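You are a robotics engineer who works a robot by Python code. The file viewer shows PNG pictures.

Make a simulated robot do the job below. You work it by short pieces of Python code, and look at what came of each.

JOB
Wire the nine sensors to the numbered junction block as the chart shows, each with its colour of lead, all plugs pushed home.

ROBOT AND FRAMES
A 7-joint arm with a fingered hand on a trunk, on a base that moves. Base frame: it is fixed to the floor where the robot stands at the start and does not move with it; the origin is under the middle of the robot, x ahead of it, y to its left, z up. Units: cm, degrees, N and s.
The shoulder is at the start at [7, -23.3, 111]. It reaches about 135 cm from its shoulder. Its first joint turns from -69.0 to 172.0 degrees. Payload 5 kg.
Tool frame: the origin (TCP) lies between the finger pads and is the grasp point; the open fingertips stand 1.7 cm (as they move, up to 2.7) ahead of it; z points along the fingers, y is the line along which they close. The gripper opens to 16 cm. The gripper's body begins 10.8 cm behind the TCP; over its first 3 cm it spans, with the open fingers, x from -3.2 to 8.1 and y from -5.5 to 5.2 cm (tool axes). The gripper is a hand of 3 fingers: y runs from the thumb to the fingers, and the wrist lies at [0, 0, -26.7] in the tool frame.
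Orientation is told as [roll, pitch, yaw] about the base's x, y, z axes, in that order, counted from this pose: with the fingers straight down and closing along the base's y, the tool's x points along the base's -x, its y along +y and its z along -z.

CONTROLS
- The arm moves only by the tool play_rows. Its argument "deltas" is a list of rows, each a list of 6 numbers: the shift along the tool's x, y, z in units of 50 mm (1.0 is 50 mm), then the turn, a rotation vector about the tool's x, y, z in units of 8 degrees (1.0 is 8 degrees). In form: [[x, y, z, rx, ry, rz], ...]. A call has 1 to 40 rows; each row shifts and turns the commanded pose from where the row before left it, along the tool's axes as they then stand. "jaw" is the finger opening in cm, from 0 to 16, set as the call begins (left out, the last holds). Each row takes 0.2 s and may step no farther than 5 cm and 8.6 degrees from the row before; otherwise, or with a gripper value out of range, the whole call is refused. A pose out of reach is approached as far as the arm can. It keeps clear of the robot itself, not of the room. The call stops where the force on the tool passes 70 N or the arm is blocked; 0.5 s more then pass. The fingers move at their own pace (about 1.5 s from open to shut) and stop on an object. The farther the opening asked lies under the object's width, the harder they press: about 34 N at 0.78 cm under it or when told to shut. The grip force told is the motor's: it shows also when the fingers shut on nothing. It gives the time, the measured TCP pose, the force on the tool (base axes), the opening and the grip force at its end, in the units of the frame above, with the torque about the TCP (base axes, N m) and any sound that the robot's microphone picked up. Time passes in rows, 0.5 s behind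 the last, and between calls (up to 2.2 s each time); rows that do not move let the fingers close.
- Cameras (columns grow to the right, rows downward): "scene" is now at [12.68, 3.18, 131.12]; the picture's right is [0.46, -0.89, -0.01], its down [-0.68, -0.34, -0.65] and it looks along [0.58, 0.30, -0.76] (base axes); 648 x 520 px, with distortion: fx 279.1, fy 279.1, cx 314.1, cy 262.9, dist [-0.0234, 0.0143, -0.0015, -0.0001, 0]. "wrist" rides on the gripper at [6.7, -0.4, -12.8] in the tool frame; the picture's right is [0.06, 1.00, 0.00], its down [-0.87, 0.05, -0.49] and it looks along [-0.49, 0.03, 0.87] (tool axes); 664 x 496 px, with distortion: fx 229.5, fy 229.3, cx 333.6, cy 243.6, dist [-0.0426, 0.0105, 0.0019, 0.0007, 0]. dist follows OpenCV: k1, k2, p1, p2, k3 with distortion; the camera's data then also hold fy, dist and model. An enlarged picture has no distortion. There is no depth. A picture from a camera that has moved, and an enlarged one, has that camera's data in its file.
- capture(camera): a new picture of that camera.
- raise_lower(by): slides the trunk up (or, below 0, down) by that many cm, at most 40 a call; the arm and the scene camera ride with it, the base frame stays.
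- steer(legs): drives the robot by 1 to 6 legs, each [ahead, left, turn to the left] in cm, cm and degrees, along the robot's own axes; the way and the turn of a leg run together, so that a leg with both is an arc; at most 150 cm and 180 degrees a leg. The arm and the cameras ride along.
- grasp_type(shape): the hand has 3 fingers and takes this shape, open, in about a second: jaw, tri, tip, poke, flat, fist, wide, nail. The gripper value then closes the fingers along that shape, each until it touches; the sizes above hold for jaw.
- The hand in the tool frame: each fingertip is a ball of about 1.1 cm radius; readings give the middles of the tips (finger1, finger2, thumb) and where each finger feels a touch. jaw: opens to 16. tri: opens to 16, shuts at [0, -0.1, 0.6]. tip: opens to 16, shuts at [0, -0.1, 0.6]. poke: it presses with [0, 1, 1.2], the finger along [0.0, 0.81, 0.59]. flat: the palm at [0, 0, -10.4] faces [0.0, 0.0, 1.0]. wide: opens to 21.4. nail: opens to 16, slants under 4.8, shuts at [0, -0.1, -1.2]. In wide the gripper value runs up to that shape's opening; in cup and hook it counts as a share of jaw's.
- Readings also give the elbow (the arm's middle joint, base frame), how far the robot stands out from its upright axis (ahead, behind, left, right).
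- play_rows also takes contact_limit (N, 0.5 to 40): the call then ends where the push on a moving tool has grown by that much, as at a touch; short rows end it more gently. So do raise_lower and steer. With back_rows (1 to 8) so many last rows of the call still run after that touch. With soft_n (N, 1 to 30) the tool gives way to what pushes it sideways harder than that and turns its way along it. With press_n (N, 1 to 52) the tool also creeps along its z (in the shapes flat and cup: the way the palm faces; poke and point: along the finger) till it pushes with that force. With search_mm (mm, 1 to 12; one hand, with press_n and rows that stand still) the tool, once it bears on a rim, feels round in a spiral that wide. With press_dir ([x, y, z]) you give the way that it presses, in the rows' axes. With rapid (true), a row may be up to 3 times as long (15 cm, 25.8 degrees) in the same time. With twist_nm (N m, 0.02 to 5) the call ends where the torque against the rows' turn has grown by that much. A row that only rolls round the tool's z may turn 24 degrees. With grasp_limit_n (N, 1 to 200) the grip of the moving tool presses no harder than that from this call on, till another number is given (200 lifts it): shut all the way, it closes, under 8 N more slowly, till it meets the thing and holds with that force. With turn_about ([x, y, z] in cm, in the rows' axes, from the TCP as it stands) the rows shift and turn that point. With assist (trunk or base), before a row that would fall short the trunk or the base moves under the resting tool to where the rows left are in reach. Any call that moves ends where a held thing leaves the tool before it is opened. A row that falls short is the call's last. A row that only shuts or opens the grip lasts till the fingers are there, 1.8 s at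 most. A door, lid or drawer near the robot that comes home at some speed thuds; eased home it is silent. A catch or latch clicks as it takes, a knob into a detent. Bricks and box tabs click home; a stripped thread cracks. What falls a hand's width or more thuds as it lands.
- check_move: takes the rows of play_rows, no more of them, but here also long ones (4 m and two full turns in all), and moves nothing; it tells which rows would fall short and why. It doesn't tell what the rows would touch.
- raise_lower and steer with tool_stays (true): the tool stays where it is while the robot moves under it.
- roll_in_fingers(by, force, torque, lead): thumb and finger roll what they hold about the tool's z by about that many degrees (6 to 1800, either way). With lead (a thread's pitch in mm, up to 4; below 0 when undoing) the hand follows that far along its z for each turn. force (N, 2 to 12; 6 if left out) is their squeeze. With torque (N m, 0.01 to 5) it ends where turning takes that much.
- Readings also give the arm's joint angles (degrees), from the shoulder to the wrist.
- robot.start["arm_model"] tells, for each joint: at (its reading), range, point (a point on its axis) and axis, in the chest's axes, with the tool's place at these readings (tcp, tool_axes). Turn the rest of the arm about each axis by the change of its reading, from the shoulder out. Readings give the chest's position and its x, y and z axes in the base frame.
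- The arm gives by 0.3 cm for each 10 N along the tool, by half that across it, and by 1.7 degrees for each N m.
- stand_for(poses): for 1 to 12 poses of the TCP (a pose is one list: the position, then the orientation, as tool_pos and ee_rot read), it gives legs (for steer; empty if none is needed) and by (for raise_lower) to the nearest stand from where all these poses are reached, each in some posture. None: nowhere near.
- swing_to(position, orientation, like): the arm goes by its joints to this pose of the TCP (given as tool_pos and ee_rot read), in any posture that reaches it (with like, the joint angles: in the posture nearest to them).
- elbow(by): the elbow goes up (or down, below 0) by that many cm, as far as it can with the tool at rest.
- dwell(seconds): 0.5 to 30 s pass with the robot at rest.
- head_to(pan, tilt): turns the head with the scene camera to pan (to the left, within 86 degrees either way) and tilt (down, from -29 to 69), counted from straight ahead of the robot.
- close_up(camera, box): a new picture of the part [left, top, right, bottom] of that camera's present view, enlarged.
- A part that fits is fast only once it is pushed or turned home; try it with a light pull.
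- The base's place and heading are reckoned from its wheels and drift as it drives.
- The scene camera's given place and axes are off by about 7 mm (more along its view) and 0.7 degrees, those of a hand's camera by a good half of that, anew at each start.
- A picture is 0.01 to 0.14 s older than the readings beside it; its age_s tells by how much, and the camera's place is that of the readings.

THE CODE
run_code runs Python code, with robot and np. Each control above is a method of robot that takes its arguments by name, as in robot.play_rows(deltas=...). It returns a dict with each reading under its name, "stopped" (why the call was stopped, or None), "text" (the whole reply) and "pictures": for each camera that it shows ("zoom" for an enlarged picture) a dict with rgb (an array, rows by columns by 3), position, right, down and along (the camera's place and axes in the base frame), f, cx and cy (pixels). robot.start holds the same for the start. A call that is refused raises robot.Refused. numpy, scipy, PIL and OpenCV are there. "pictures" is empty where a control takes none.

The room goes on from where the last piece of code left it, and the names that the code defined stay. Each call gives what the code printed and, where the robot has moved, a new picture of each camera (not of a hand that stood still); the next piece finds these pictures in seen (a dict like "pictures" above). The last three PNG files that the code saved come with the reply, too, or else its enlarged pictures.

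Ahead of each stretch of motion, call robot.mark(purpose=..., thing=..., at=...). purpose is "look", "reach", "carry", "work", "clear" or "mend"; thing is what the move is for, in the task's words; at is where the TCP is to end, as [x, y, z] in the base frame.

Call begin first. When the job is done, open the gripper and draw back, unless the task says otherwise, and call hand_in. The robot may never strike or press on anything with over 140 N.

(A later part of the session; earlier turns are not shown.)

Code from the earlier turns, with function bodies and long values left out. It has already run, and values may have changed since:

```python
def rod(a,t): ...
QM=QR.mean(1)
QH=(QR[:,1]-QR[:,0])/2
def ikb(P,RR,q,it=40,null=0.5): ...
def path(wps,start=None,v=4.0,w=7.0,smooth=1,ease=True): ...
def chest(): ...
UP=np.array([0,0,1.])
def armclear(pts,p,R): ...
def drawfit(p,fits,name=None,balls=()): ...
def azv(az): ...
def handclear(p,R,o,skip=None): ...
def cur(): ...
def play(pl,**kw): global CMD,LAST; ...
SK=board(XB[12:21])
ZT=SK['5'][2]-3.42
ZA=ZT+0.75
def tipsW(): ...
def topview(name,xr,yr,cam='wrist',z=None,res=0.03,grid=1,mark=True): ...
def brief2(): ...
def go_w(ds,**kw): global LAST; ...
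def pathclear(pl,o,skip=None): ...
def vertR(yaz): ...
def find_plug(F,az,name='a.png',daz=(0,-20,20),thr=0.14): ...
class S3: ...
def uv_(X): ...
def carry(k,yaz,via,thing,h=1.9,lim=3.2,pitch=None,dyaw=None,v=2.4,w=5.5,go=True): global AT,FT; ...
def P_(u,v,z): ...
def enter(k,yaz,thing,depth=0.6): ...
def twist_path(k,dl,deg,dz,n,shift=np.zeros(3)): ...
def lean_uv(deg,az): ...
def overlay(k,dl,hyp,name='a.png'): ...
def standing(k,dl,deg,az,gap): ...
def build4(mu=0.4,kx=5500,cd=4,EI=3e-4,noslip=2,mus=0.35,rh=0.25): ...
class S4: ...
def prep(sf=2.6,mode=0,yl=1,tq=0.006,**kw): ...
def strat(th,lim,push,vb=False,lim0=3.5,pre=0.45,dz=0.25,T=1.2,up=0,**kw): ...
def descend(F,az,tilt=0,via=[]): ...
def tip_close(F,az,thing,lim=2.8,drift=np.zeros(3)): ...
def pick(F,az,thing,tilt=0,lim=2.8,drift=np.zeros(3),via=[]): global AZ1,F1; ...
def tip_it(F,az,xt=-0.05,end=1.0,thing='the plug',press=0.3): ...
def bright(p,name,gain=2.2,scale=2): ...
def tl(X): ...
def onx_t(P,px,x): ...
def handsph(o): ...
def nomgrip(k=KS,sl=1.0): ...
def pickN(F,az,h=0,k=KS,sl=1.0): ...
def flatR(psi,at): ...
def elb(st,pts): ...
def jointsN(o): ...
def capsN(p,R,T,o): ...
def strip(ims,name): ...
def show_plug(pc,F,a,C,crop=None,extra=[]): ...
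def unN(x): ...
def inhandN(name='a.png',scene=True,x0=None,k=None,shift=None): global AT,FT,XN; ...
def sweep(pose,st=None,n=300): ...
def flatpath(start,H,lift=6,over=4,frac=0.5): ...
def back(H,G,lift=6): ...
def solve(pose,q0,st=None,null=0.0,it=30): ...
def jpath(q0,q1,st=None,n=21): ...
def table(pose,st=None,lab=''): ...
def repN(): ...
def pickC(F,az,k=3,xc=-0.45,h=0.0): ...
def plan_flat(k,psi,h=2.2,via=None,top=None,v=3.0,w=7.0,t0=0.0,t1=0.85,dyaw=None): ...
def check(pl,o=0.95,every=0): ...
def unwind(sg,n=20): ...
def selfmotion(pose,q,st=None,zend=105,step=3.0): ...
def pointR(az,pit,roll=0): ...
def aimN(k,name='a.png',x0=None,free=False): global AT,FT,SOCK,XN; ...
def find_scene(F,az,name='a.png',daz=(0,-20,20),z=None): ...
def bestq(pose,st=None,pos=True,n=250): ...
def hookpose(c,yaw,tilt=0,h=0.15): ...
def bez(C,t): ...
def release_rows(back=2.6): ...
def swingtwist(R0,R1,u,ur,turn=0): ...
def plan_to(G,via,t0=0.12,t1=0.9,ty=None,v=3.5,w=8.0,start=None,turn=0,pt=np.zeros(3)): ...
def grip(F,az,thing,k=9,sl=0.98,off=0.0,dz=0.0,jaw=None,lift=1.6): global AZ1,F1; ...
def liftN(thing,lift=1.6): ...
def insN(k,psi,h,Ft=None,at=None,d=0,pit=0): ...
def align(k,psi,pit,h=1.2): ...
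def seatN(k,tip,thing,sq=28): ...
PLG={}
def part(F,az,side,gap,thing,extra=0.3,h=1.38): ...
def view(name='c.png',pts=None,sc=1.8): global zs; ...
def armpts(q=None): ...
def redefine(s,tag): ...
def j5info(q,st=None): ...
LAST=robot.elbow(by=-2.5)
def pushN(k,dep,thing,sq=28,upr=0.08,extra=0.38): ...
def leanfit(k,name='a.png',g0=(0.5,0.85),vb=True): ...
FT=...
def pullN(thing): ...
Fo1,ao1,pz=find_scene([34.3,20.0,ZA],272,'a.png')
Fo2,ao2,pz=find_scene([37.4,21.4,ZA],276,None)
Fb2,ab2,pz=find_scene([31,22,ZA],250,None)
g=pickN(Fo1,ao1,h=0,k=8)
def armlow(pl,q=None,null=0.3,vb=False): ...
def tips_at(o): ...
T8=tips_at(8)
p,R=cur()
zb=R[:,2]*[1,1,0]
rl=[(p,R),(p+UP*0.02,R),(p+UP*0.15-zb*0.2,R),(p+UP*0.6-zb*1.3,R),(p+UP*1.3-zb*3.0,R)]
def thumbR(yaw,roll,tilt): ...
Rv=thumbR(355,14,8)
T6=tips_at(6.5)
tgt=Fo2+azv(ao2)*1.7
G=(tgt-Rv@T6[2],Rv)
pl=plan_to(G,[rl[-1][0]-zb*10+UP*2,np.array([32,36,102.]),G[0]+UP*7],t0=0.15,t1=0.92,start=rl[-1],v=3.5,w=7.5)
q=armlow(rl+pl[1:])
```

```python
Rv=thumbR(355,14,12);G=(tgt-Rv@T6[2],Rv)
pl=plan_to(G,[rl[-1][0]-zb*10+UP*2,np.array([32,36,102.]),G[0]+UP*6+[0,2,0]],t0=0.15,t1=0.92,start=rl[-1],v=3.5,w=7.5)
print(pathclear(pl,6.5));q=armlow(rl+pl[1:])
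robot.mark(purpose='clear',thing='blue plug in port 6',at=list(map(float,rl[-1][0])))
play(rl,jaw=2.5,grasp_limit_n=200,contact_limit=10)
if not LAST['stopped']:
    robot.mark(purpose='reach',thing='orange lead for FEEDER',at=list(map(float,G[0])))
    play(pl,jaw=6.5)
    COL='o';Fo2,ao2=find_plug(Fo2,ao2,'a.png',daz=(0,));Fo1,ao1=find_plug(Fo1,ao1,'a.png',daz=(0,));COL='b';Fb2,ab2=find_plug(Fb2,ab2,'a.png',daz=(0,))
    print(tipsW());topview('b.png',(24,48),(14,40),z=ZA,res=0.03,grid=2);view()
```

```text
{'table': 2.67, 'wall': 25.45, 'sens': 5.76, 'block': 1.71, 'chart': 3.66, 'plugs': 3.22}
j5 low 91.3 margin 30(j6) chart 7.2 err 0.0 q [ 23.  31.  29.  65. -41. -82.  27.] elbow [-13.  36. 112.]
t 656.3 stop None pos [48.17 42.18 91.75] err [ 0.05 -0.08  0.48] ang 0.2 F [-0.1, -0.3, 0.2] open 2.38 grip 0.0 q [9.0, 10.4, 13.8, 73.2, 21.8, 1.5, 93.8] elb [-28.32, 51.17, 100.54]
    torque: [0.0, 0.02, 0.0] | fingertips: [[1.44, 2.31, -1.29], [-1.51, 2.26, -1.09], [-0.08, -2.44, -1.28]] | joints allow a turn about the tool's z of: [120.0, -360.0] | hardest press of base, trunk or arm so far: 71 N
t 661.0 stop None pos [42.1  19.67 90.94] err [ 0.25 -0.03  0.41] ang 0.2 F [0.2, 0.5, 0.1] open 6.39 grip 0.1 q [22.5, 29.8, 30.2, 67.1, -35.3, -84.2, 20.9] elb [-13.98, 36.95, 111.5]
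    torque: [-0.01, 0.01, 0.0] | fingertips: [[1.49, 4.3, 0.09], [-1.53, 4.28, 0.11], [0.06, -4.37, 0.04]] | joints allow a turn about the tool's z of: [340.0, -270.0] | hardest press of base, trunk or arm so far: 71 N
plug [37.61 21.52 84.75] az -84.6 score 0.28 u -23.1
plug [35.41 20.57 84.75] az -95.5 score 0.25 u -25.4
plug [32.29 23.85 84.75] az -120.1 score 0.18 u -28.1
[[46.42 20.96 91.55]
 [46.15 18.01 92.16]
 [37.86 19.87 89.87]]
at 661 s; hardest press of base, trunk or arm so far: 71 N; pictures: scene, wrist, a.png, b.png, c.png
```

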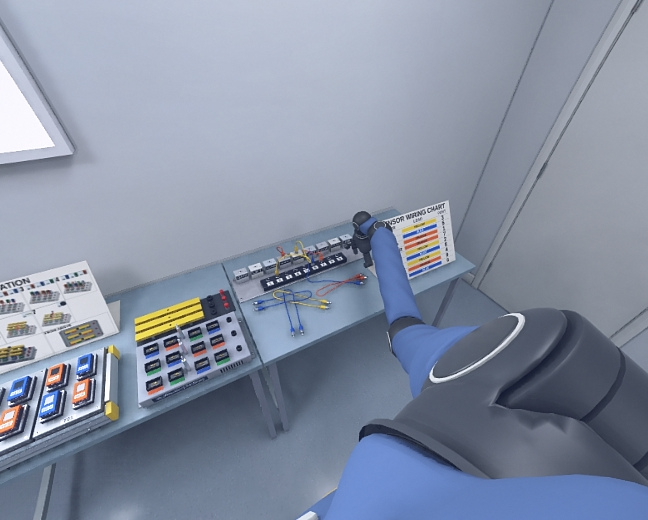

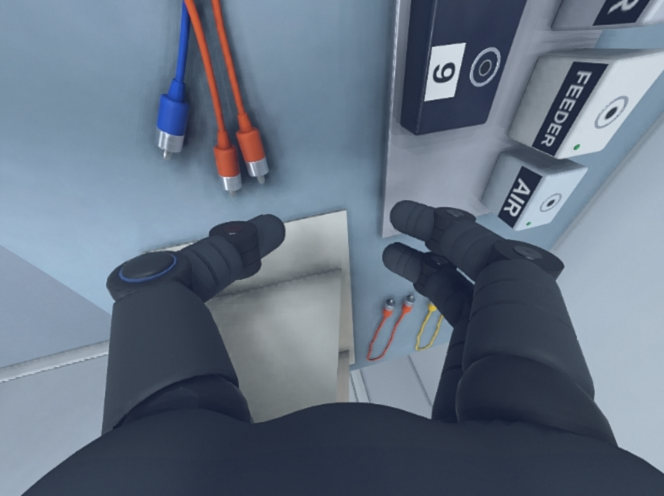

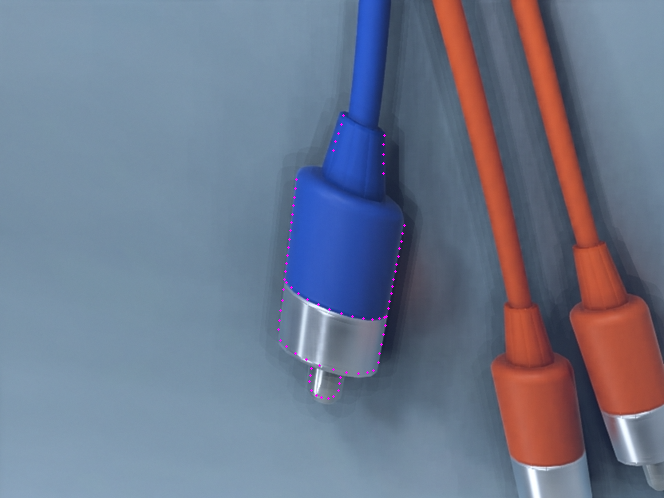

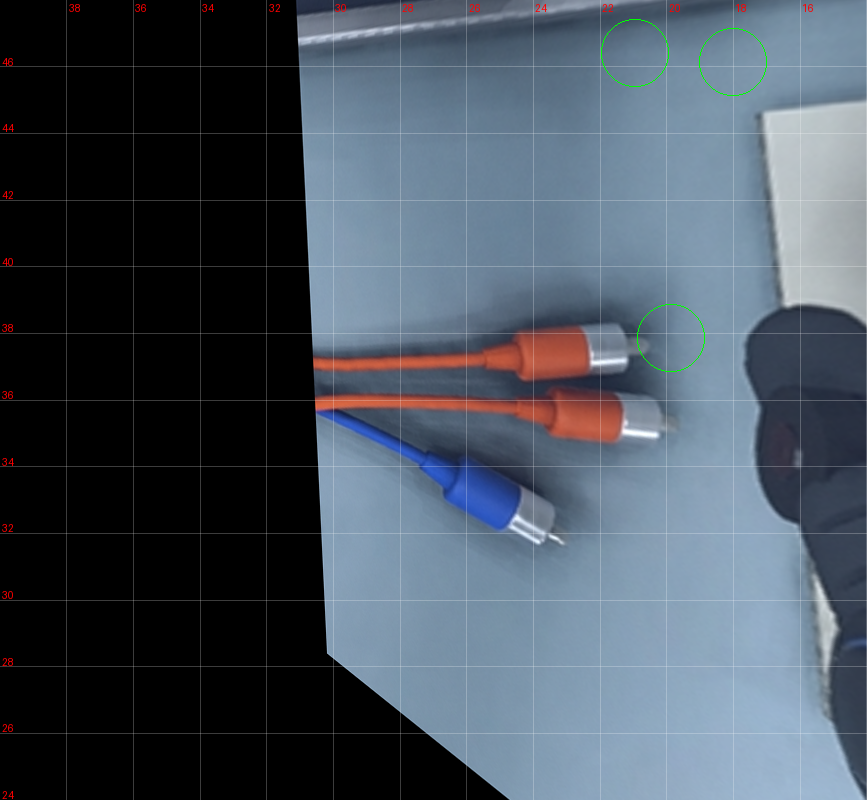

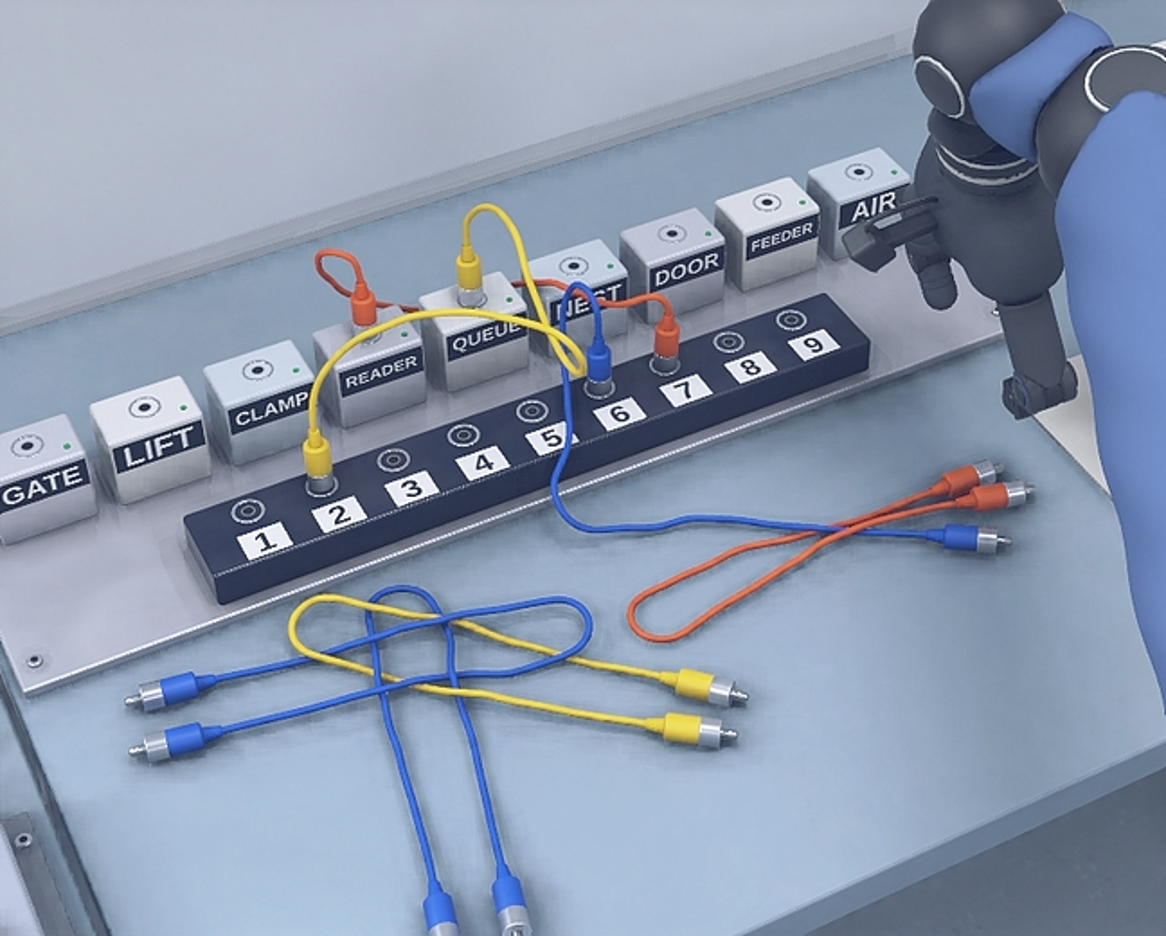

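```python
T=tipsW();a=azv(ao2);st=Fo2+a*1.5+np.array([-0.15,0,0]);st[2]=ZT+2.25;d=st-T[2];print(d)
e=azv(91)
robot.mark(purpose='work',thing='slide the twin orange plug aside',at=list(map(float,cur()[0]+d+e*6.6)))
go_w([d*0.3,d*0.45,d*0.25,e*0.5,e*1.0,e*1.3,e*1.4,e*1.4,e*1.0],contact_limit=6);brief2();print(tipsW()[2])
topview('b.png',(26,48),(16,40),z=ZA,res=0.03,grid=2);view()
```

```text
[-0.26  0.16 -3.61]
t 665.5 None h [4.09 4.7  2.44] p [41.44 26.58 87.48] F [0.4, -1.1, 0.6] op 6.4 0.0 tips [[1.49, 4.3, 0.09], [-1.53, 4.28, 0.11], [-0.03, -4.54, -0.02]] touch [None, None, [0.77, -4.38, 0.82]]
[37.02 26.72 86.44]
at 665 s; hardest press of base, trunk or arm so far: 71 N; pictures: scene, wrist, b.png, c.png
```

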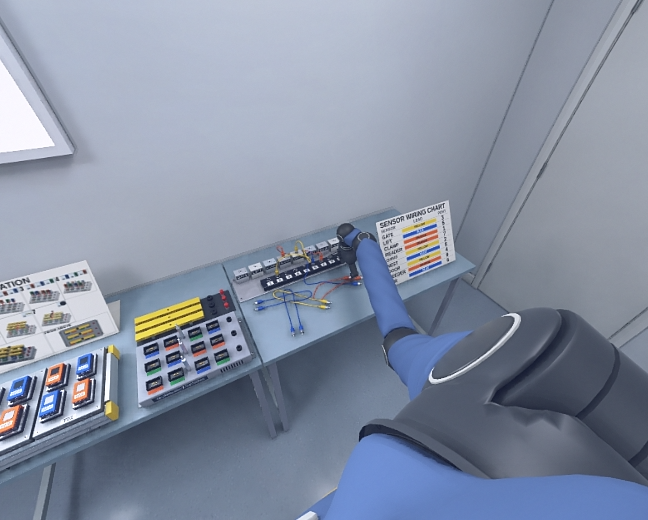

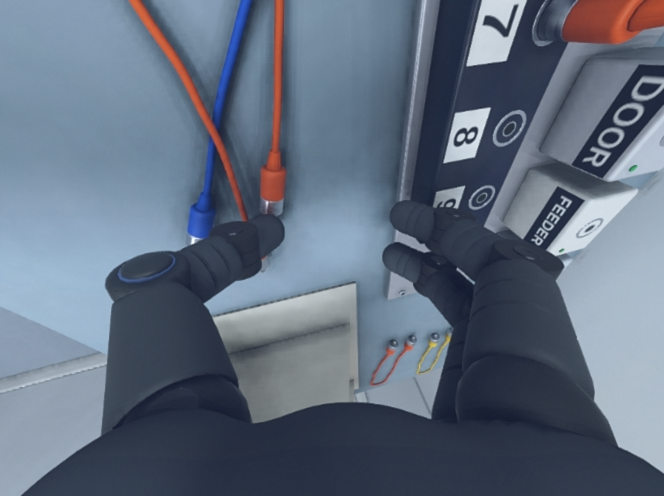

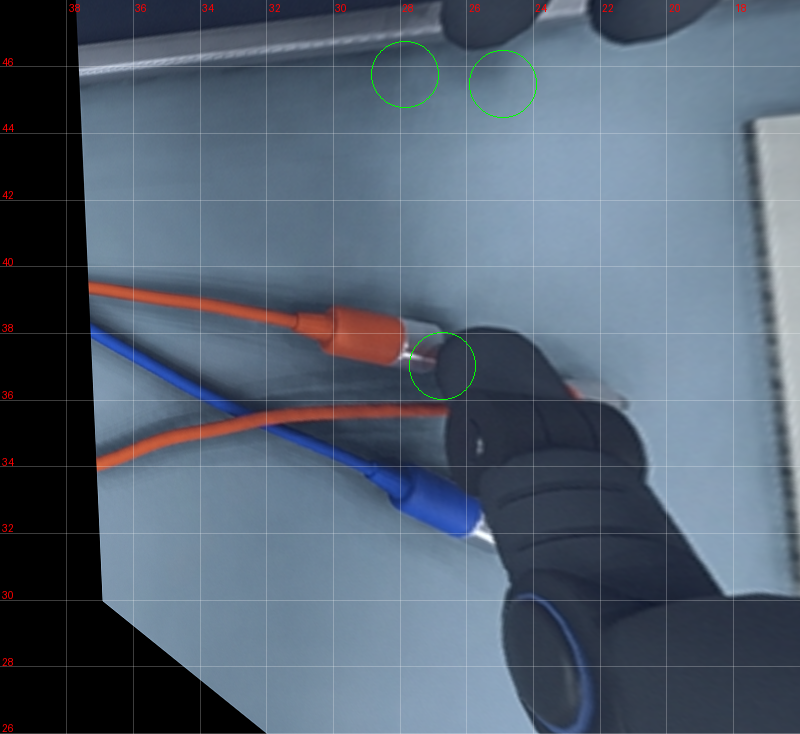

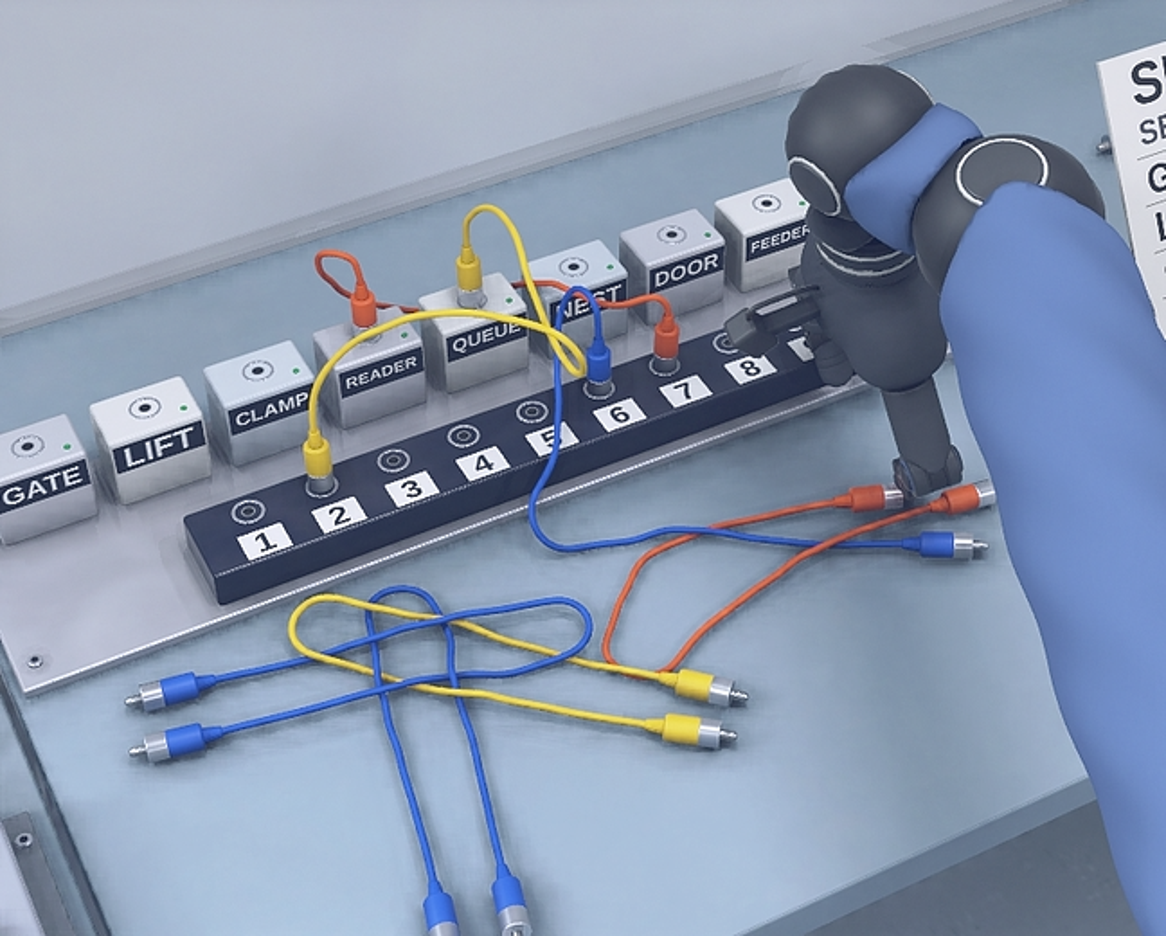

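```python
e=azv(86)
go_w([e*0.6-UP*0.1,e*0.7-UP*0.05,e*0.5],contact_limit=6);print(tipsW()[2],LAST['ft_force'])
COL='b';Fb2,ab2,_=find_scene([32,25.3,ZA],240,None,daz=(0,));COL='o';Fo1,ao1,_=find_scene([35.4,21.4,ZA],266,None,daz=(0,));Fo2,ao2,pz=find_scene([37.6,28.6,ZA],258,None,daz=(0,))
drawfit(pz,[(Fo1,azv(ao1)),(Fo2,azv(ao2)),(Fb2,azv(ab2))],'a.png')
topview('b.png',(26,48),(16,40),z=ZA,res=0.03,grid=2)
```

```text
[37.26 28.5  86.23] [0.1, -0.6, 1.1]
plug [32.29 25.54 84.75] az -115.3 score 0.29 uv [-27.9 -18. ]
plug [36.1  22.87 84.75] az -90.9 score 0.20 uv [-24.5 -21.1]
plug [38.21 28.83 84.75] az -117.6 score 0.25 uv [-21.6 -15.5]
at 667 s; hardest press of base, trunk or arm so far: 71 N; pictures: scene, wrist, a.png, b.png
```

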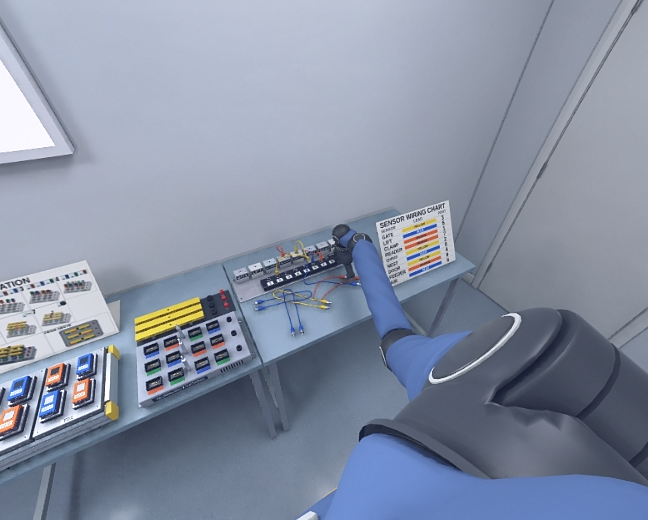

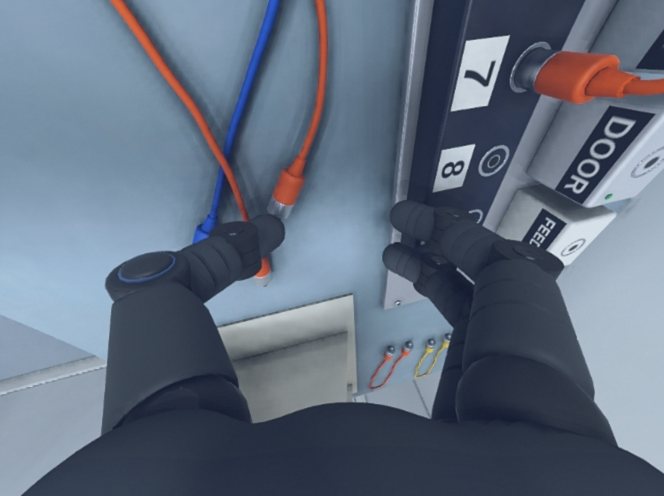

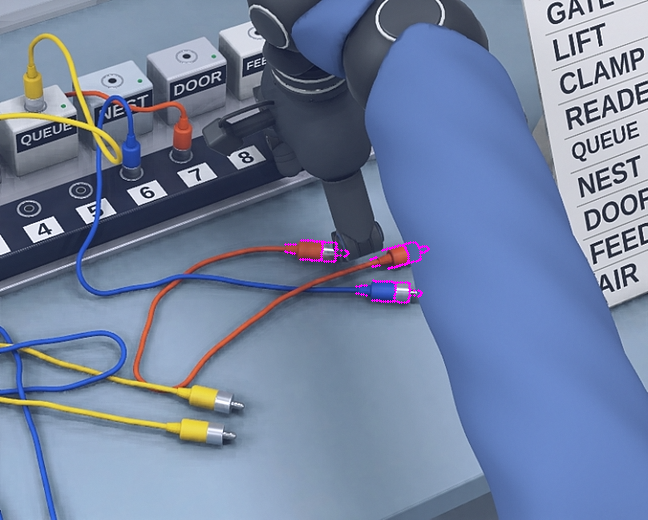

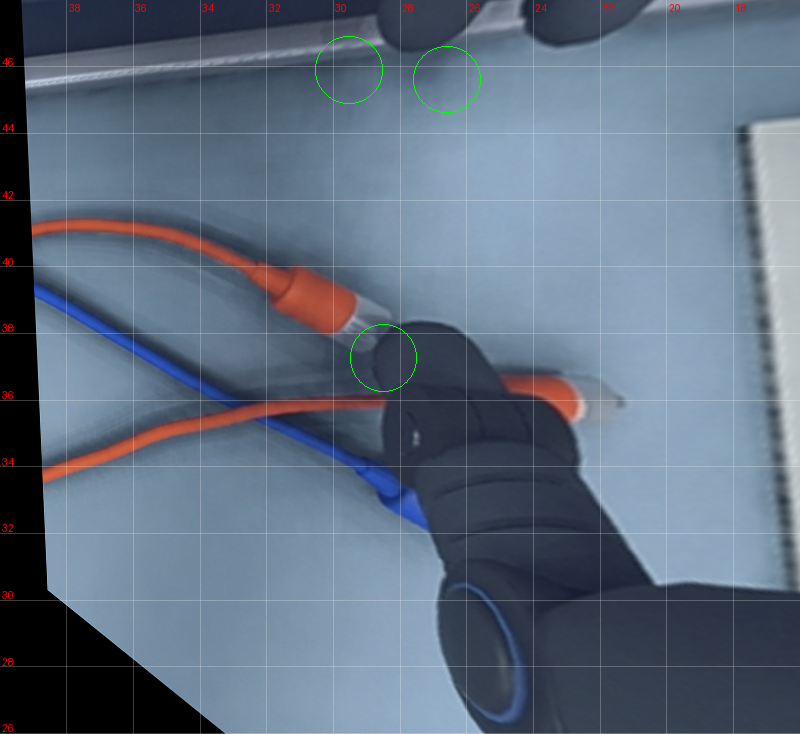

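```python
T=tipsW();st=np.array([34.0,24.8,ZT+1.42]);d=st-T[2];e=azv(138)
robot.mark(purpose='work',thing='move the blue plug aside',at=list(map(float,cur()[0]+d+e*4.2)))
dh=d*[1,1,0]
go_w([UP*0.6+dh*0.1,UP*0.2+dh*0.4,dh*0.4,dh*0.1-UP*0.6,UP*(d[2]-0.2),e*0.6,e*1.0,e*1.0,e*1.0,e*0.6],contact_limit=6);brief2();print(tipsW()[2])
if not LAST['stopped']:
    Fo1=np.array([35.95,22.1,ZA]);ao1=268
    G=pickN(Fo1,ao1,h=3.6,k=8);p,R=cur()
    robot.mark(purpose='reach',thing='orange plug for FEEDER',at=list(map(float,G[0])))
    pl=plan_to(G,[p+UP*2.5+[0.3,-0.5,0],G[0]+UP*1.5],t0=0.15,t1=1.0,v=1.6,w=4);armlow(pl);print(pathclear(pl,2.3))
    play(pl,jaw=2.3)
    COL='o';Fo1,ao1=find_plug(Fo1,ao1,'a.png',daz=(0,));F1,AZ1=Fo1,ao1;repN();topview('b.png',(26,48),(16,40),z=ZA,res=0.03,grid=2)
```

```text
t 671.8 None h [3.07 3.68 1.4 ] p [35.11 27.29 86.48] F [0.9, -0.8, 2.8] op 6.4 0.1 tips [[1.49, 4.3, 0.09], [-1.53, 4.28, 0.11], [-0.02, -4.54, 0.03]] touch [None, None, [0.68, -4.89, 1.28]]
[30.72 27.41 85.38]
j5 low 99.0 margin 16(j6) chart 8.9 err 0.0 q [ 29.  23.  46.  61. -45. -99.   8.] elbow [-10.  43. 111.]
{'table': 1.91, 'wall': 34.14, 'sens': 14.71, 'block': 5.52, 'chart': 5.44, 'plugs': 10.81}
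t 675.0 stop None pos [36.04 24.45 87.41] err [ 0.1   0.07 -0.02] ang 0.2 F [-0.2, 0.2, -0.4] open 2.24 grip 0.0 q [29.1, 22.1, 46.9, 62.6, -45.2, -100.5, 8.3] elb [-10.33, 44.36, 110.9]
    torque: [-0.04, 0.0, 0.02] | fingertips: [[1.5, 2.14, -1.18], [-1.44, 2.09, -1.24], [0.04, -2.33, -1.4]] | joints allow a turn about the tool's z of: [270.0, -210.0] | hardest press of base, trunk or arm so far: 71 N
plug [36.34 22.49 84.75] az -87.8 score 0.26 u -24.2
lateral [ 1.82  1.96 -2.55] s [3.58 0.64 1.83] h [4.57 4.63 4.77] skew 3.7
at 676 s; hardest press of base, trunk or arm so far: 71 N; pictures: scene, wrist, a.png, b.png
```

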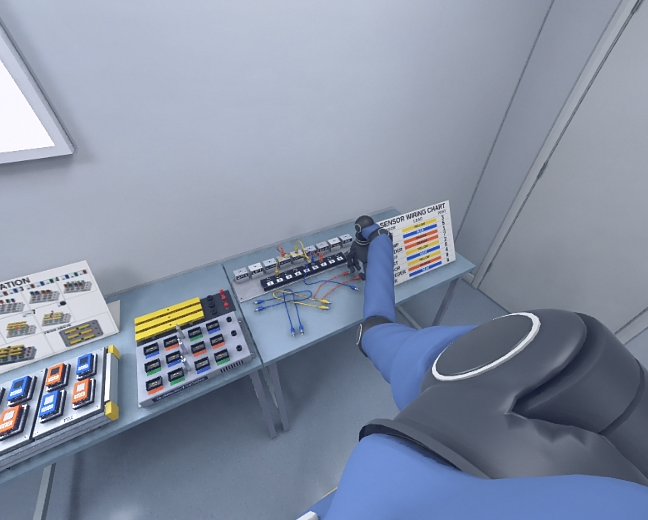

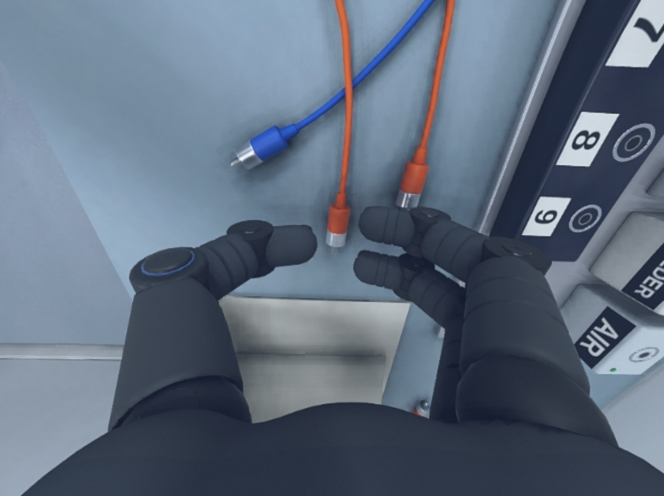

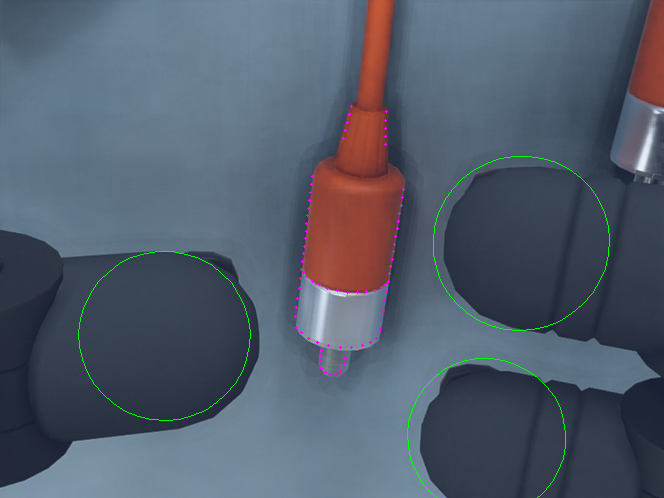

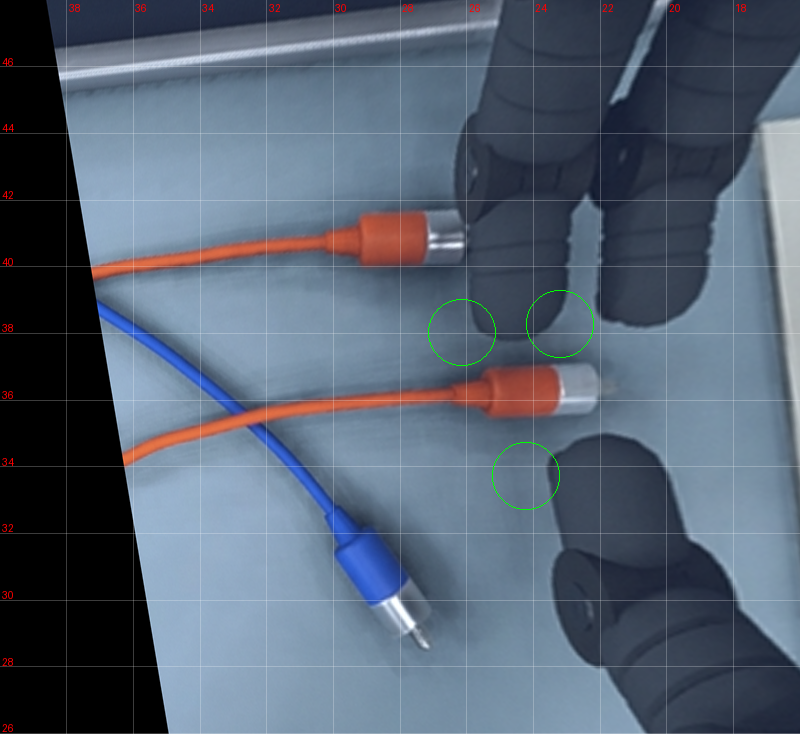

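```python
l=np.cross(UP,azv(ao1))
G=pickN(Fo1-l*2.9,ao1,h=3.9,k=6);pl=path([G],v=0.6,w=3);print(len(pl))
robot.mark(purpose='reach',thing='orange plug for FEEDER',at=list(map(float,G[0])))
play(pl+[pl[-1]],jaw=8);repN()
if LAST['opening']>7.5:
    part(Fo1,ao1,+1,4.3,'the orange plug',extra=0.4)
    Fo1,ao1=find_plug(Fo1,ao1,'a.png',daz=(0,));F1,AZ1=Fo1,ao1;repN();topview('b.png',(26,48),(16,40),z=ZA,res=0.03,grid=2)
```

```text
7
t 677.9 stop None pos [33.28 24.72 87.65] err [-0.01  0.   -0.08] ang 0.2 F [-0.3, 0.4, 0.0] open 7.98 grip 0.1 q [27.6, 19.3, 50.3, 68.0, -47.4, -103.7, 5.8] elb [-11.86, 46.29, 109.29]
    torque: [-0.01, 0.01, 0.01] | fingertips: [[1.49, 5.11, 0.67], [-1.5, 4.98, 0.63], [0.04, -5.27, 0.54]] | joints allow a turn about the tool's z of: [270.0, -200.0] | hardest press of base, trunk or arm so far: 71 N
lateral [ 1.94  2.13 -8.22] s [4.36 1.37 1.82] h [2.97 3.02 3.11] skew 6.1
shift 3.3
t 680.6 None h [1.38 1.43 1.54] p [36.56 24.32 86.08] F [0.0, -1.2, 0.9] op 7.98 0.0 tips [[1.49, 5.11, 0.67], [-1.5, 4.98, 0.63], [0.04, -5.27, 0.54]] touch None
t 682.3 None h [3.39 3.32 3.44] p [36.1  24.41 86.14] F [-0.3, 0.0, 0.3] op 3.18 7.6 tips [[1.44, 2.43, -1.25], [-1.58, 2.43, -1.17], [-0.01, -3.04, -1.28]] touch None
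plug [36.35 22.47 84.75] az -86.5 score 0.30 u -24.2
lateral [ 2.17  2.42 -3.17] s [3.6  0.59 1.7 ] h [3.39 3.32 3.44] skew 4.8
at 682 s; hardest press of base, trunk or arm so far: 71 N; pictures: scene, wrist, a.png, b.png
```

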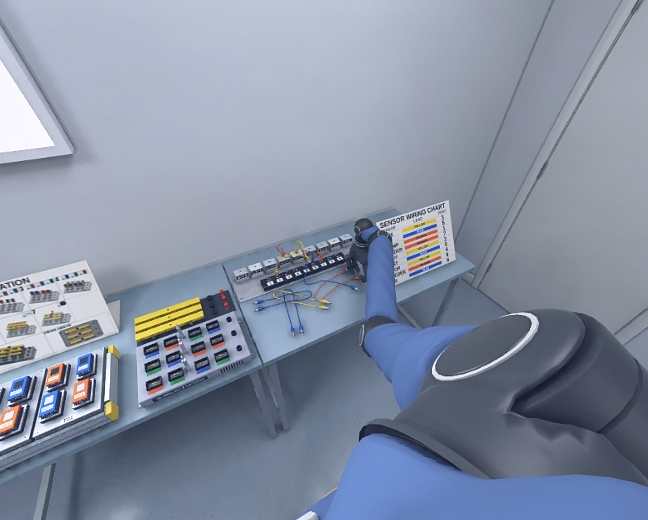

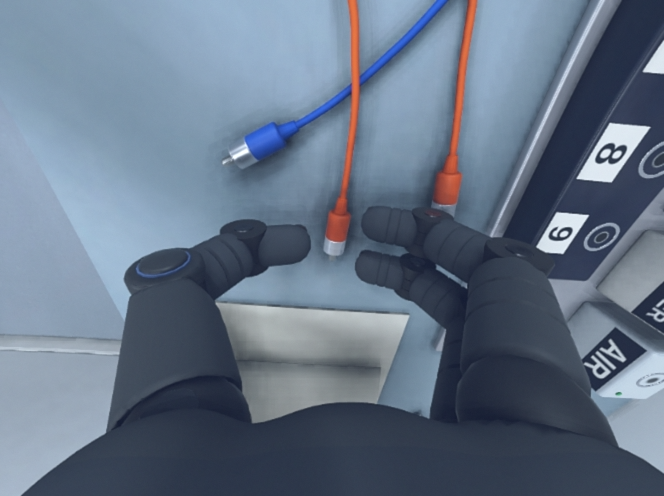

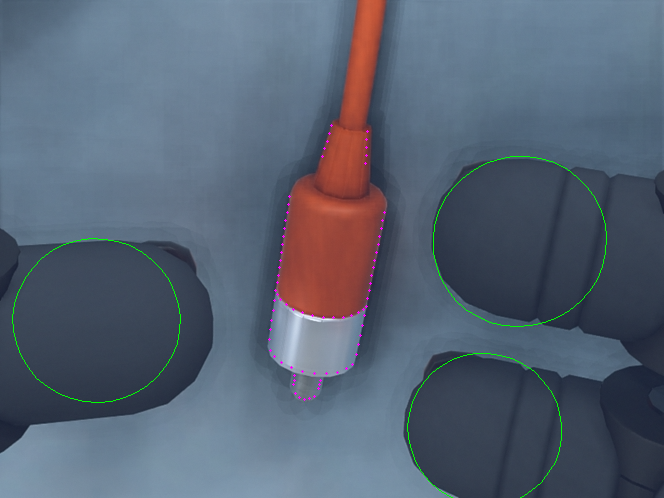

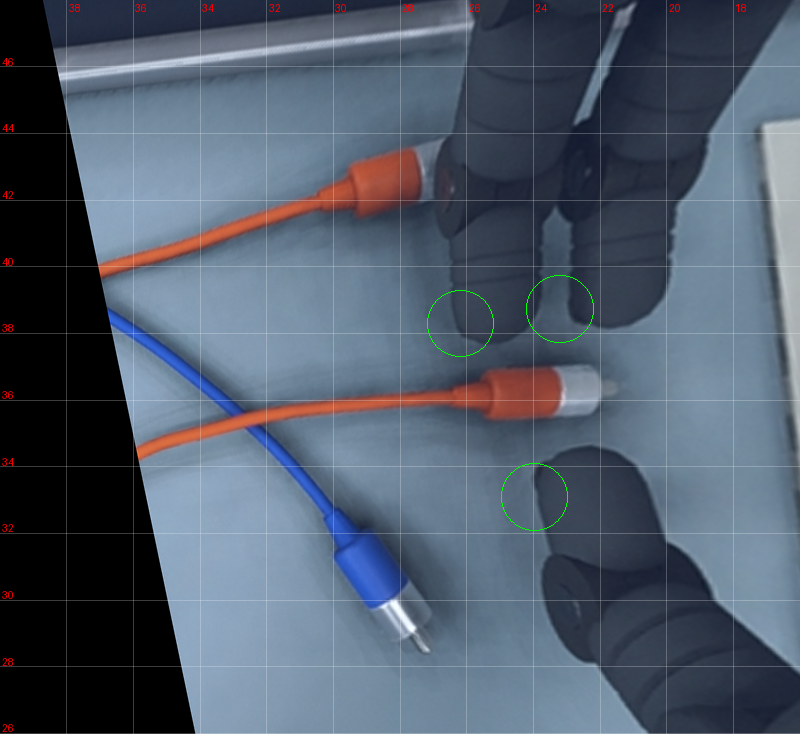

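```python
COL='o';ok=grip(Fo1,ao1,'orange plug for FEEDER',k=9,sl=1.03,off=-0.15);print(ok,LAST['touch'],LAST['opening'])
```

```text
lateral [ 1.63  2.2  -2.56] s [4.23 1.23 2.04] h [1.16 1.11 1.21] skew 9.1
  F [-0.1, -1.0, -0.2] None None
plug [36.25 22.52 84.75] az -86.9 score 0.28 u -24.3
  pressed h [1.19 1.14 1.22] [0.5, -1.0, 4.0] [True, True, True]
t 685.2 None h [1.09 1.12 1.15] p [36.05 24.63 83.91] F [0.58, -0.19, 3.46] op 1.15 5.1 tips [[1.46, 1.47, -1.19], [-1.45, 1.54, -1.22], [0.04, -1.84, -1.25]] touch [[1.54, 0.98, -0.74], [-1.47, 0.87, -0.7], [-0.11, -1.39, -0.57]]
plug [36.31 22.28 84.75] az -85.3 score 0.22 u -24.3
lateral [ 1.17  1.64 -1.91] s [4.01 1.14 2.14] h [1.09 1.12 1.15] skew 8.0
t 686.9 None h [2.63 2.49 2.76] p [35.98 24.79 85.3 ] F [0.0, 0.5, 0.2] op 0.95 14.4 tips [[1.52, 1.43, -1.33], [-1.52, 1.37, -1.19], [-0.05, -1.64, -1.46]] touch [[1.55, 0.66, -1.12], [-1.37, 0.61, -1.09], [-0.14, -0.7, -1.22]]
in hand: s2 1.12 y 0.11 z -0.78 skew 7.7 pitch -0.3 shift [0.03 0.  ] score 0.37 | tip [-3.35 -0.34 -0.77]
True [[1.55, 0.66, -1.12], [-1.37, 0.61, -1.09], [-0.14, -0.7, -1.22]] 0.95
at 687 s; hardest press of base, trunk or arm so far: 71 N; pictures: scene, wrist, b.png, a.png
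```

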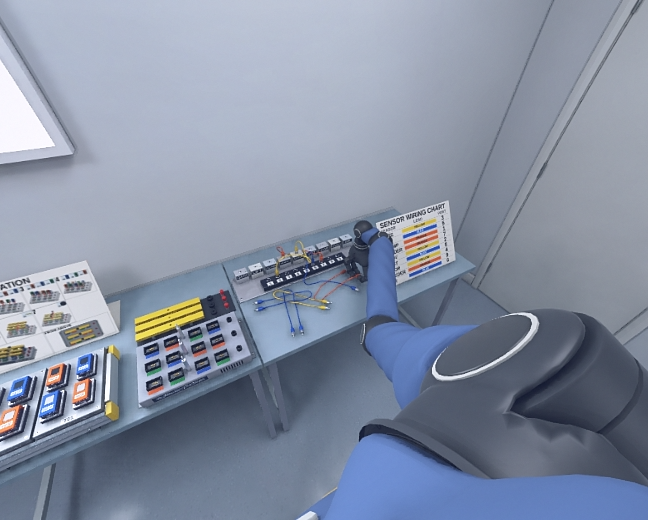

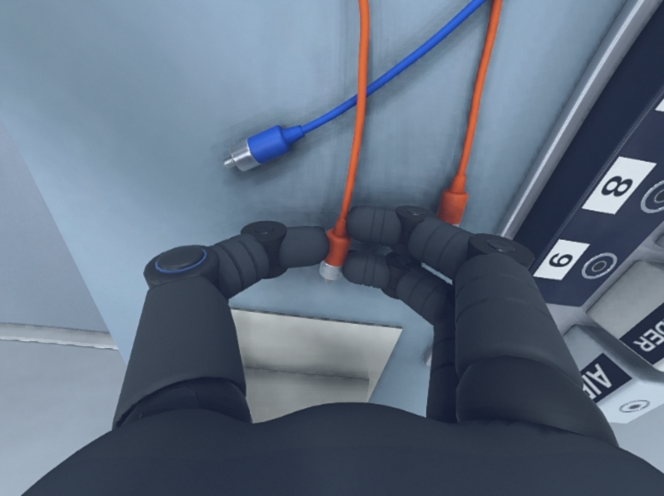

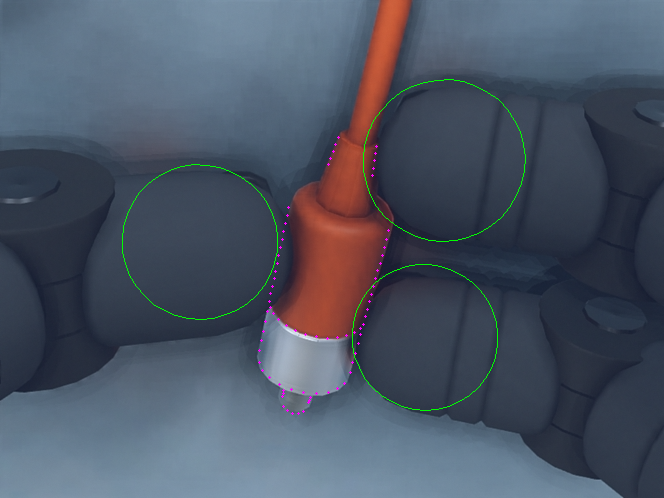

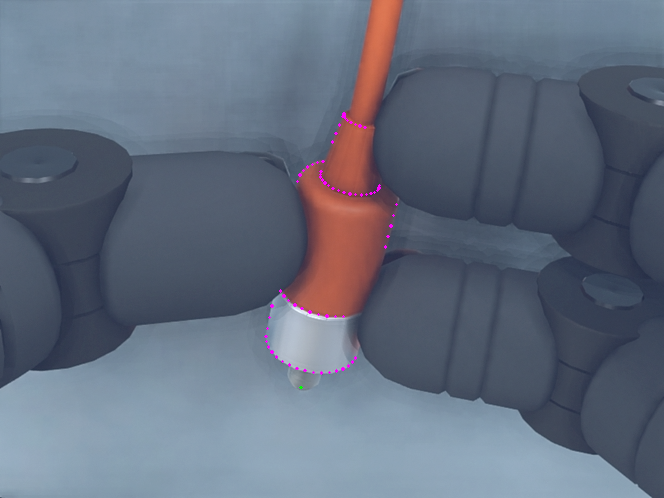

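```python
H=insN('FEEDER',-10,2.2,pit=1.5);p,R=cur();F0=p+R@FT
pl=plan_to(H,[F0+[0,1.5,9],np.array([47,27,99.]),SK['FEEDER']+[-2,0.3,6.5]],t0=0.08,t1=0.85,pt=FT,v=3.0,w=7.0)
armlow(pl);check(pl,o=0.95,every=3)
```

```text
j5 low 95.0 margin 14(j6) chart 9.4 err 0.0 q [ 36.  15.  72.  41. -38.  -6.  46.] elbow [ -7.  51. 112.]
23 rows {'table': 1.58, 'wall': 16.63, 'sens': 2.45, 'block': 3.67, 'chart': 5.41, 'plugs': 4.75} | every row is in reach
0 [36.  24.8 85.3] [ 29.  24.  45.  58. -49. -97.   7.] e0.0 elb [-10.  43. 111.] ([52.6, 14.2, 10.7, 9.4], 41.3)
3 [37.4 26.  91. ] [ 29.  20.  48.  68. -47. -99.   9.] e0.0 elb [-10.  46. 110.] ([54.2, 18.0, 14.6, 10.6], 40.9)
6 [40.5 26.9 94.4] [ 26.  17.  48.  77. -40. -89.  18.] e0.0 elb [-13.  48. 108.] ([56.1, 22.0, 18.0, 11.6], 40.2)
9 [44.4 27.5 96.6] [ 24.  15.  47.  81. -32. -76.  26.] e0.0 elb [-15.  49. 106.] ([57.6, 24.0, 19.3, 12.2], 38.5)
12 [48.5 27.7 98. ] [ 24.  12.  49.  81. -24. -62.  32.] e0.0 elb [-16.  52. 106.] ([59.5, 24.6, 19.0, 12.5], 36.4)
15 [52.4 27.6 98.8] [ 27.   8.  56.  77. -24. -47.  37.] e0.0 elb [-14.  56. 106.] ([61.5, 23.7, 17.5, 12.6], 34.1)
18 [55.7 27.1 98.8] [ 32.   7.  65.  69. -30. -30.  43.] e0.0 elb [-11.  58. 108.] ([61.8, 21.2, 15.1, 12.5], 31.8)
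21 [58.3 26.4 97.8] [ 35.  10.  73.  55. -39. -13.  49.] e0.0 elb [ -9.  56. 110.] ([59.2, 17.4, 12.9, 12.3], 29.7)
23 [61.2 26.2 94.6] [ 36.  15.  72.  41. -38.  -6.  46.] e0.0 elb [ -7.  51. 112.] ([55.6, 15.0, 12.5, 12.5], 26.9)
at 687 s; hardest press of base, trunk or arm so far: 71 N; pictures: scene, wrist
```

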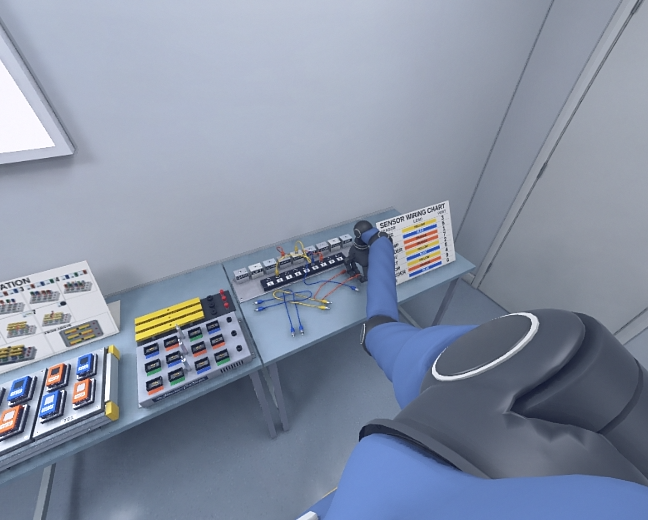

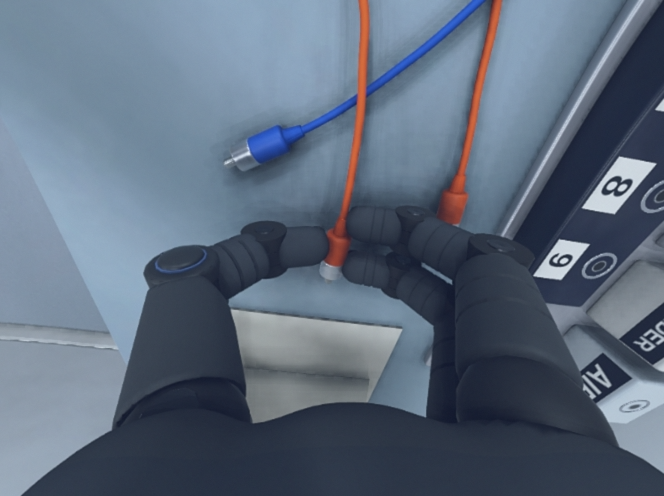

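```python
robot.mark(purpose='carry',thing='orange plug to FEEDER',at=list(map(float,H[0])))
play(pl);print(j5info(LAST['joint angles']))
tip=aimN('FEEDER');view()
```

```text
t 691.9 stop None pos [61.25 25.96 94.56] err [ 0.09 -0.2  -0.05] ang 0.4 F [-1.1, 0.1, -1.1] open 0.94 grip 15.4 q [36.7, 14.4, 73.1, 42.8, -38.8, -6.9, 45.2] elb [-6.83, 52.08, 112.03]
    torque: [-0.01, -0.04, -0.02] | fingertips: [[1.52, 1.43, -1.33], [-1.52, 1.37, -1.19], [-0.05, -1.64, -1.46]] | touch: [[1.45, 0.61, -1.18], [-1.38, 0.58, -1.17], [-0.14, -0.66, -1.23]] | joints allow a turn about the tool's z of: [200.0, -360.0] | hardest press of base, trunk or arm so far: 71 N
(array([25.1, 28.8, 95.3]), 37, array([34.4, 27.6, 95.9]), 53)
rings [0.08 0.16] 5649 [-0.14  0.05] 1782
s2 0.92 y 0.01 z -0.75 skew 7.0 pitch -0.9 lam 0.00 score 0.39 | tip-socket u,v,z [ 0.06 -0.32  1.35] lean u,v [1.  0.3]
at 696 s; hardest press of base, trunk or arm so far: 71 N; pictures: scene, wrist, a.png, c.png
```

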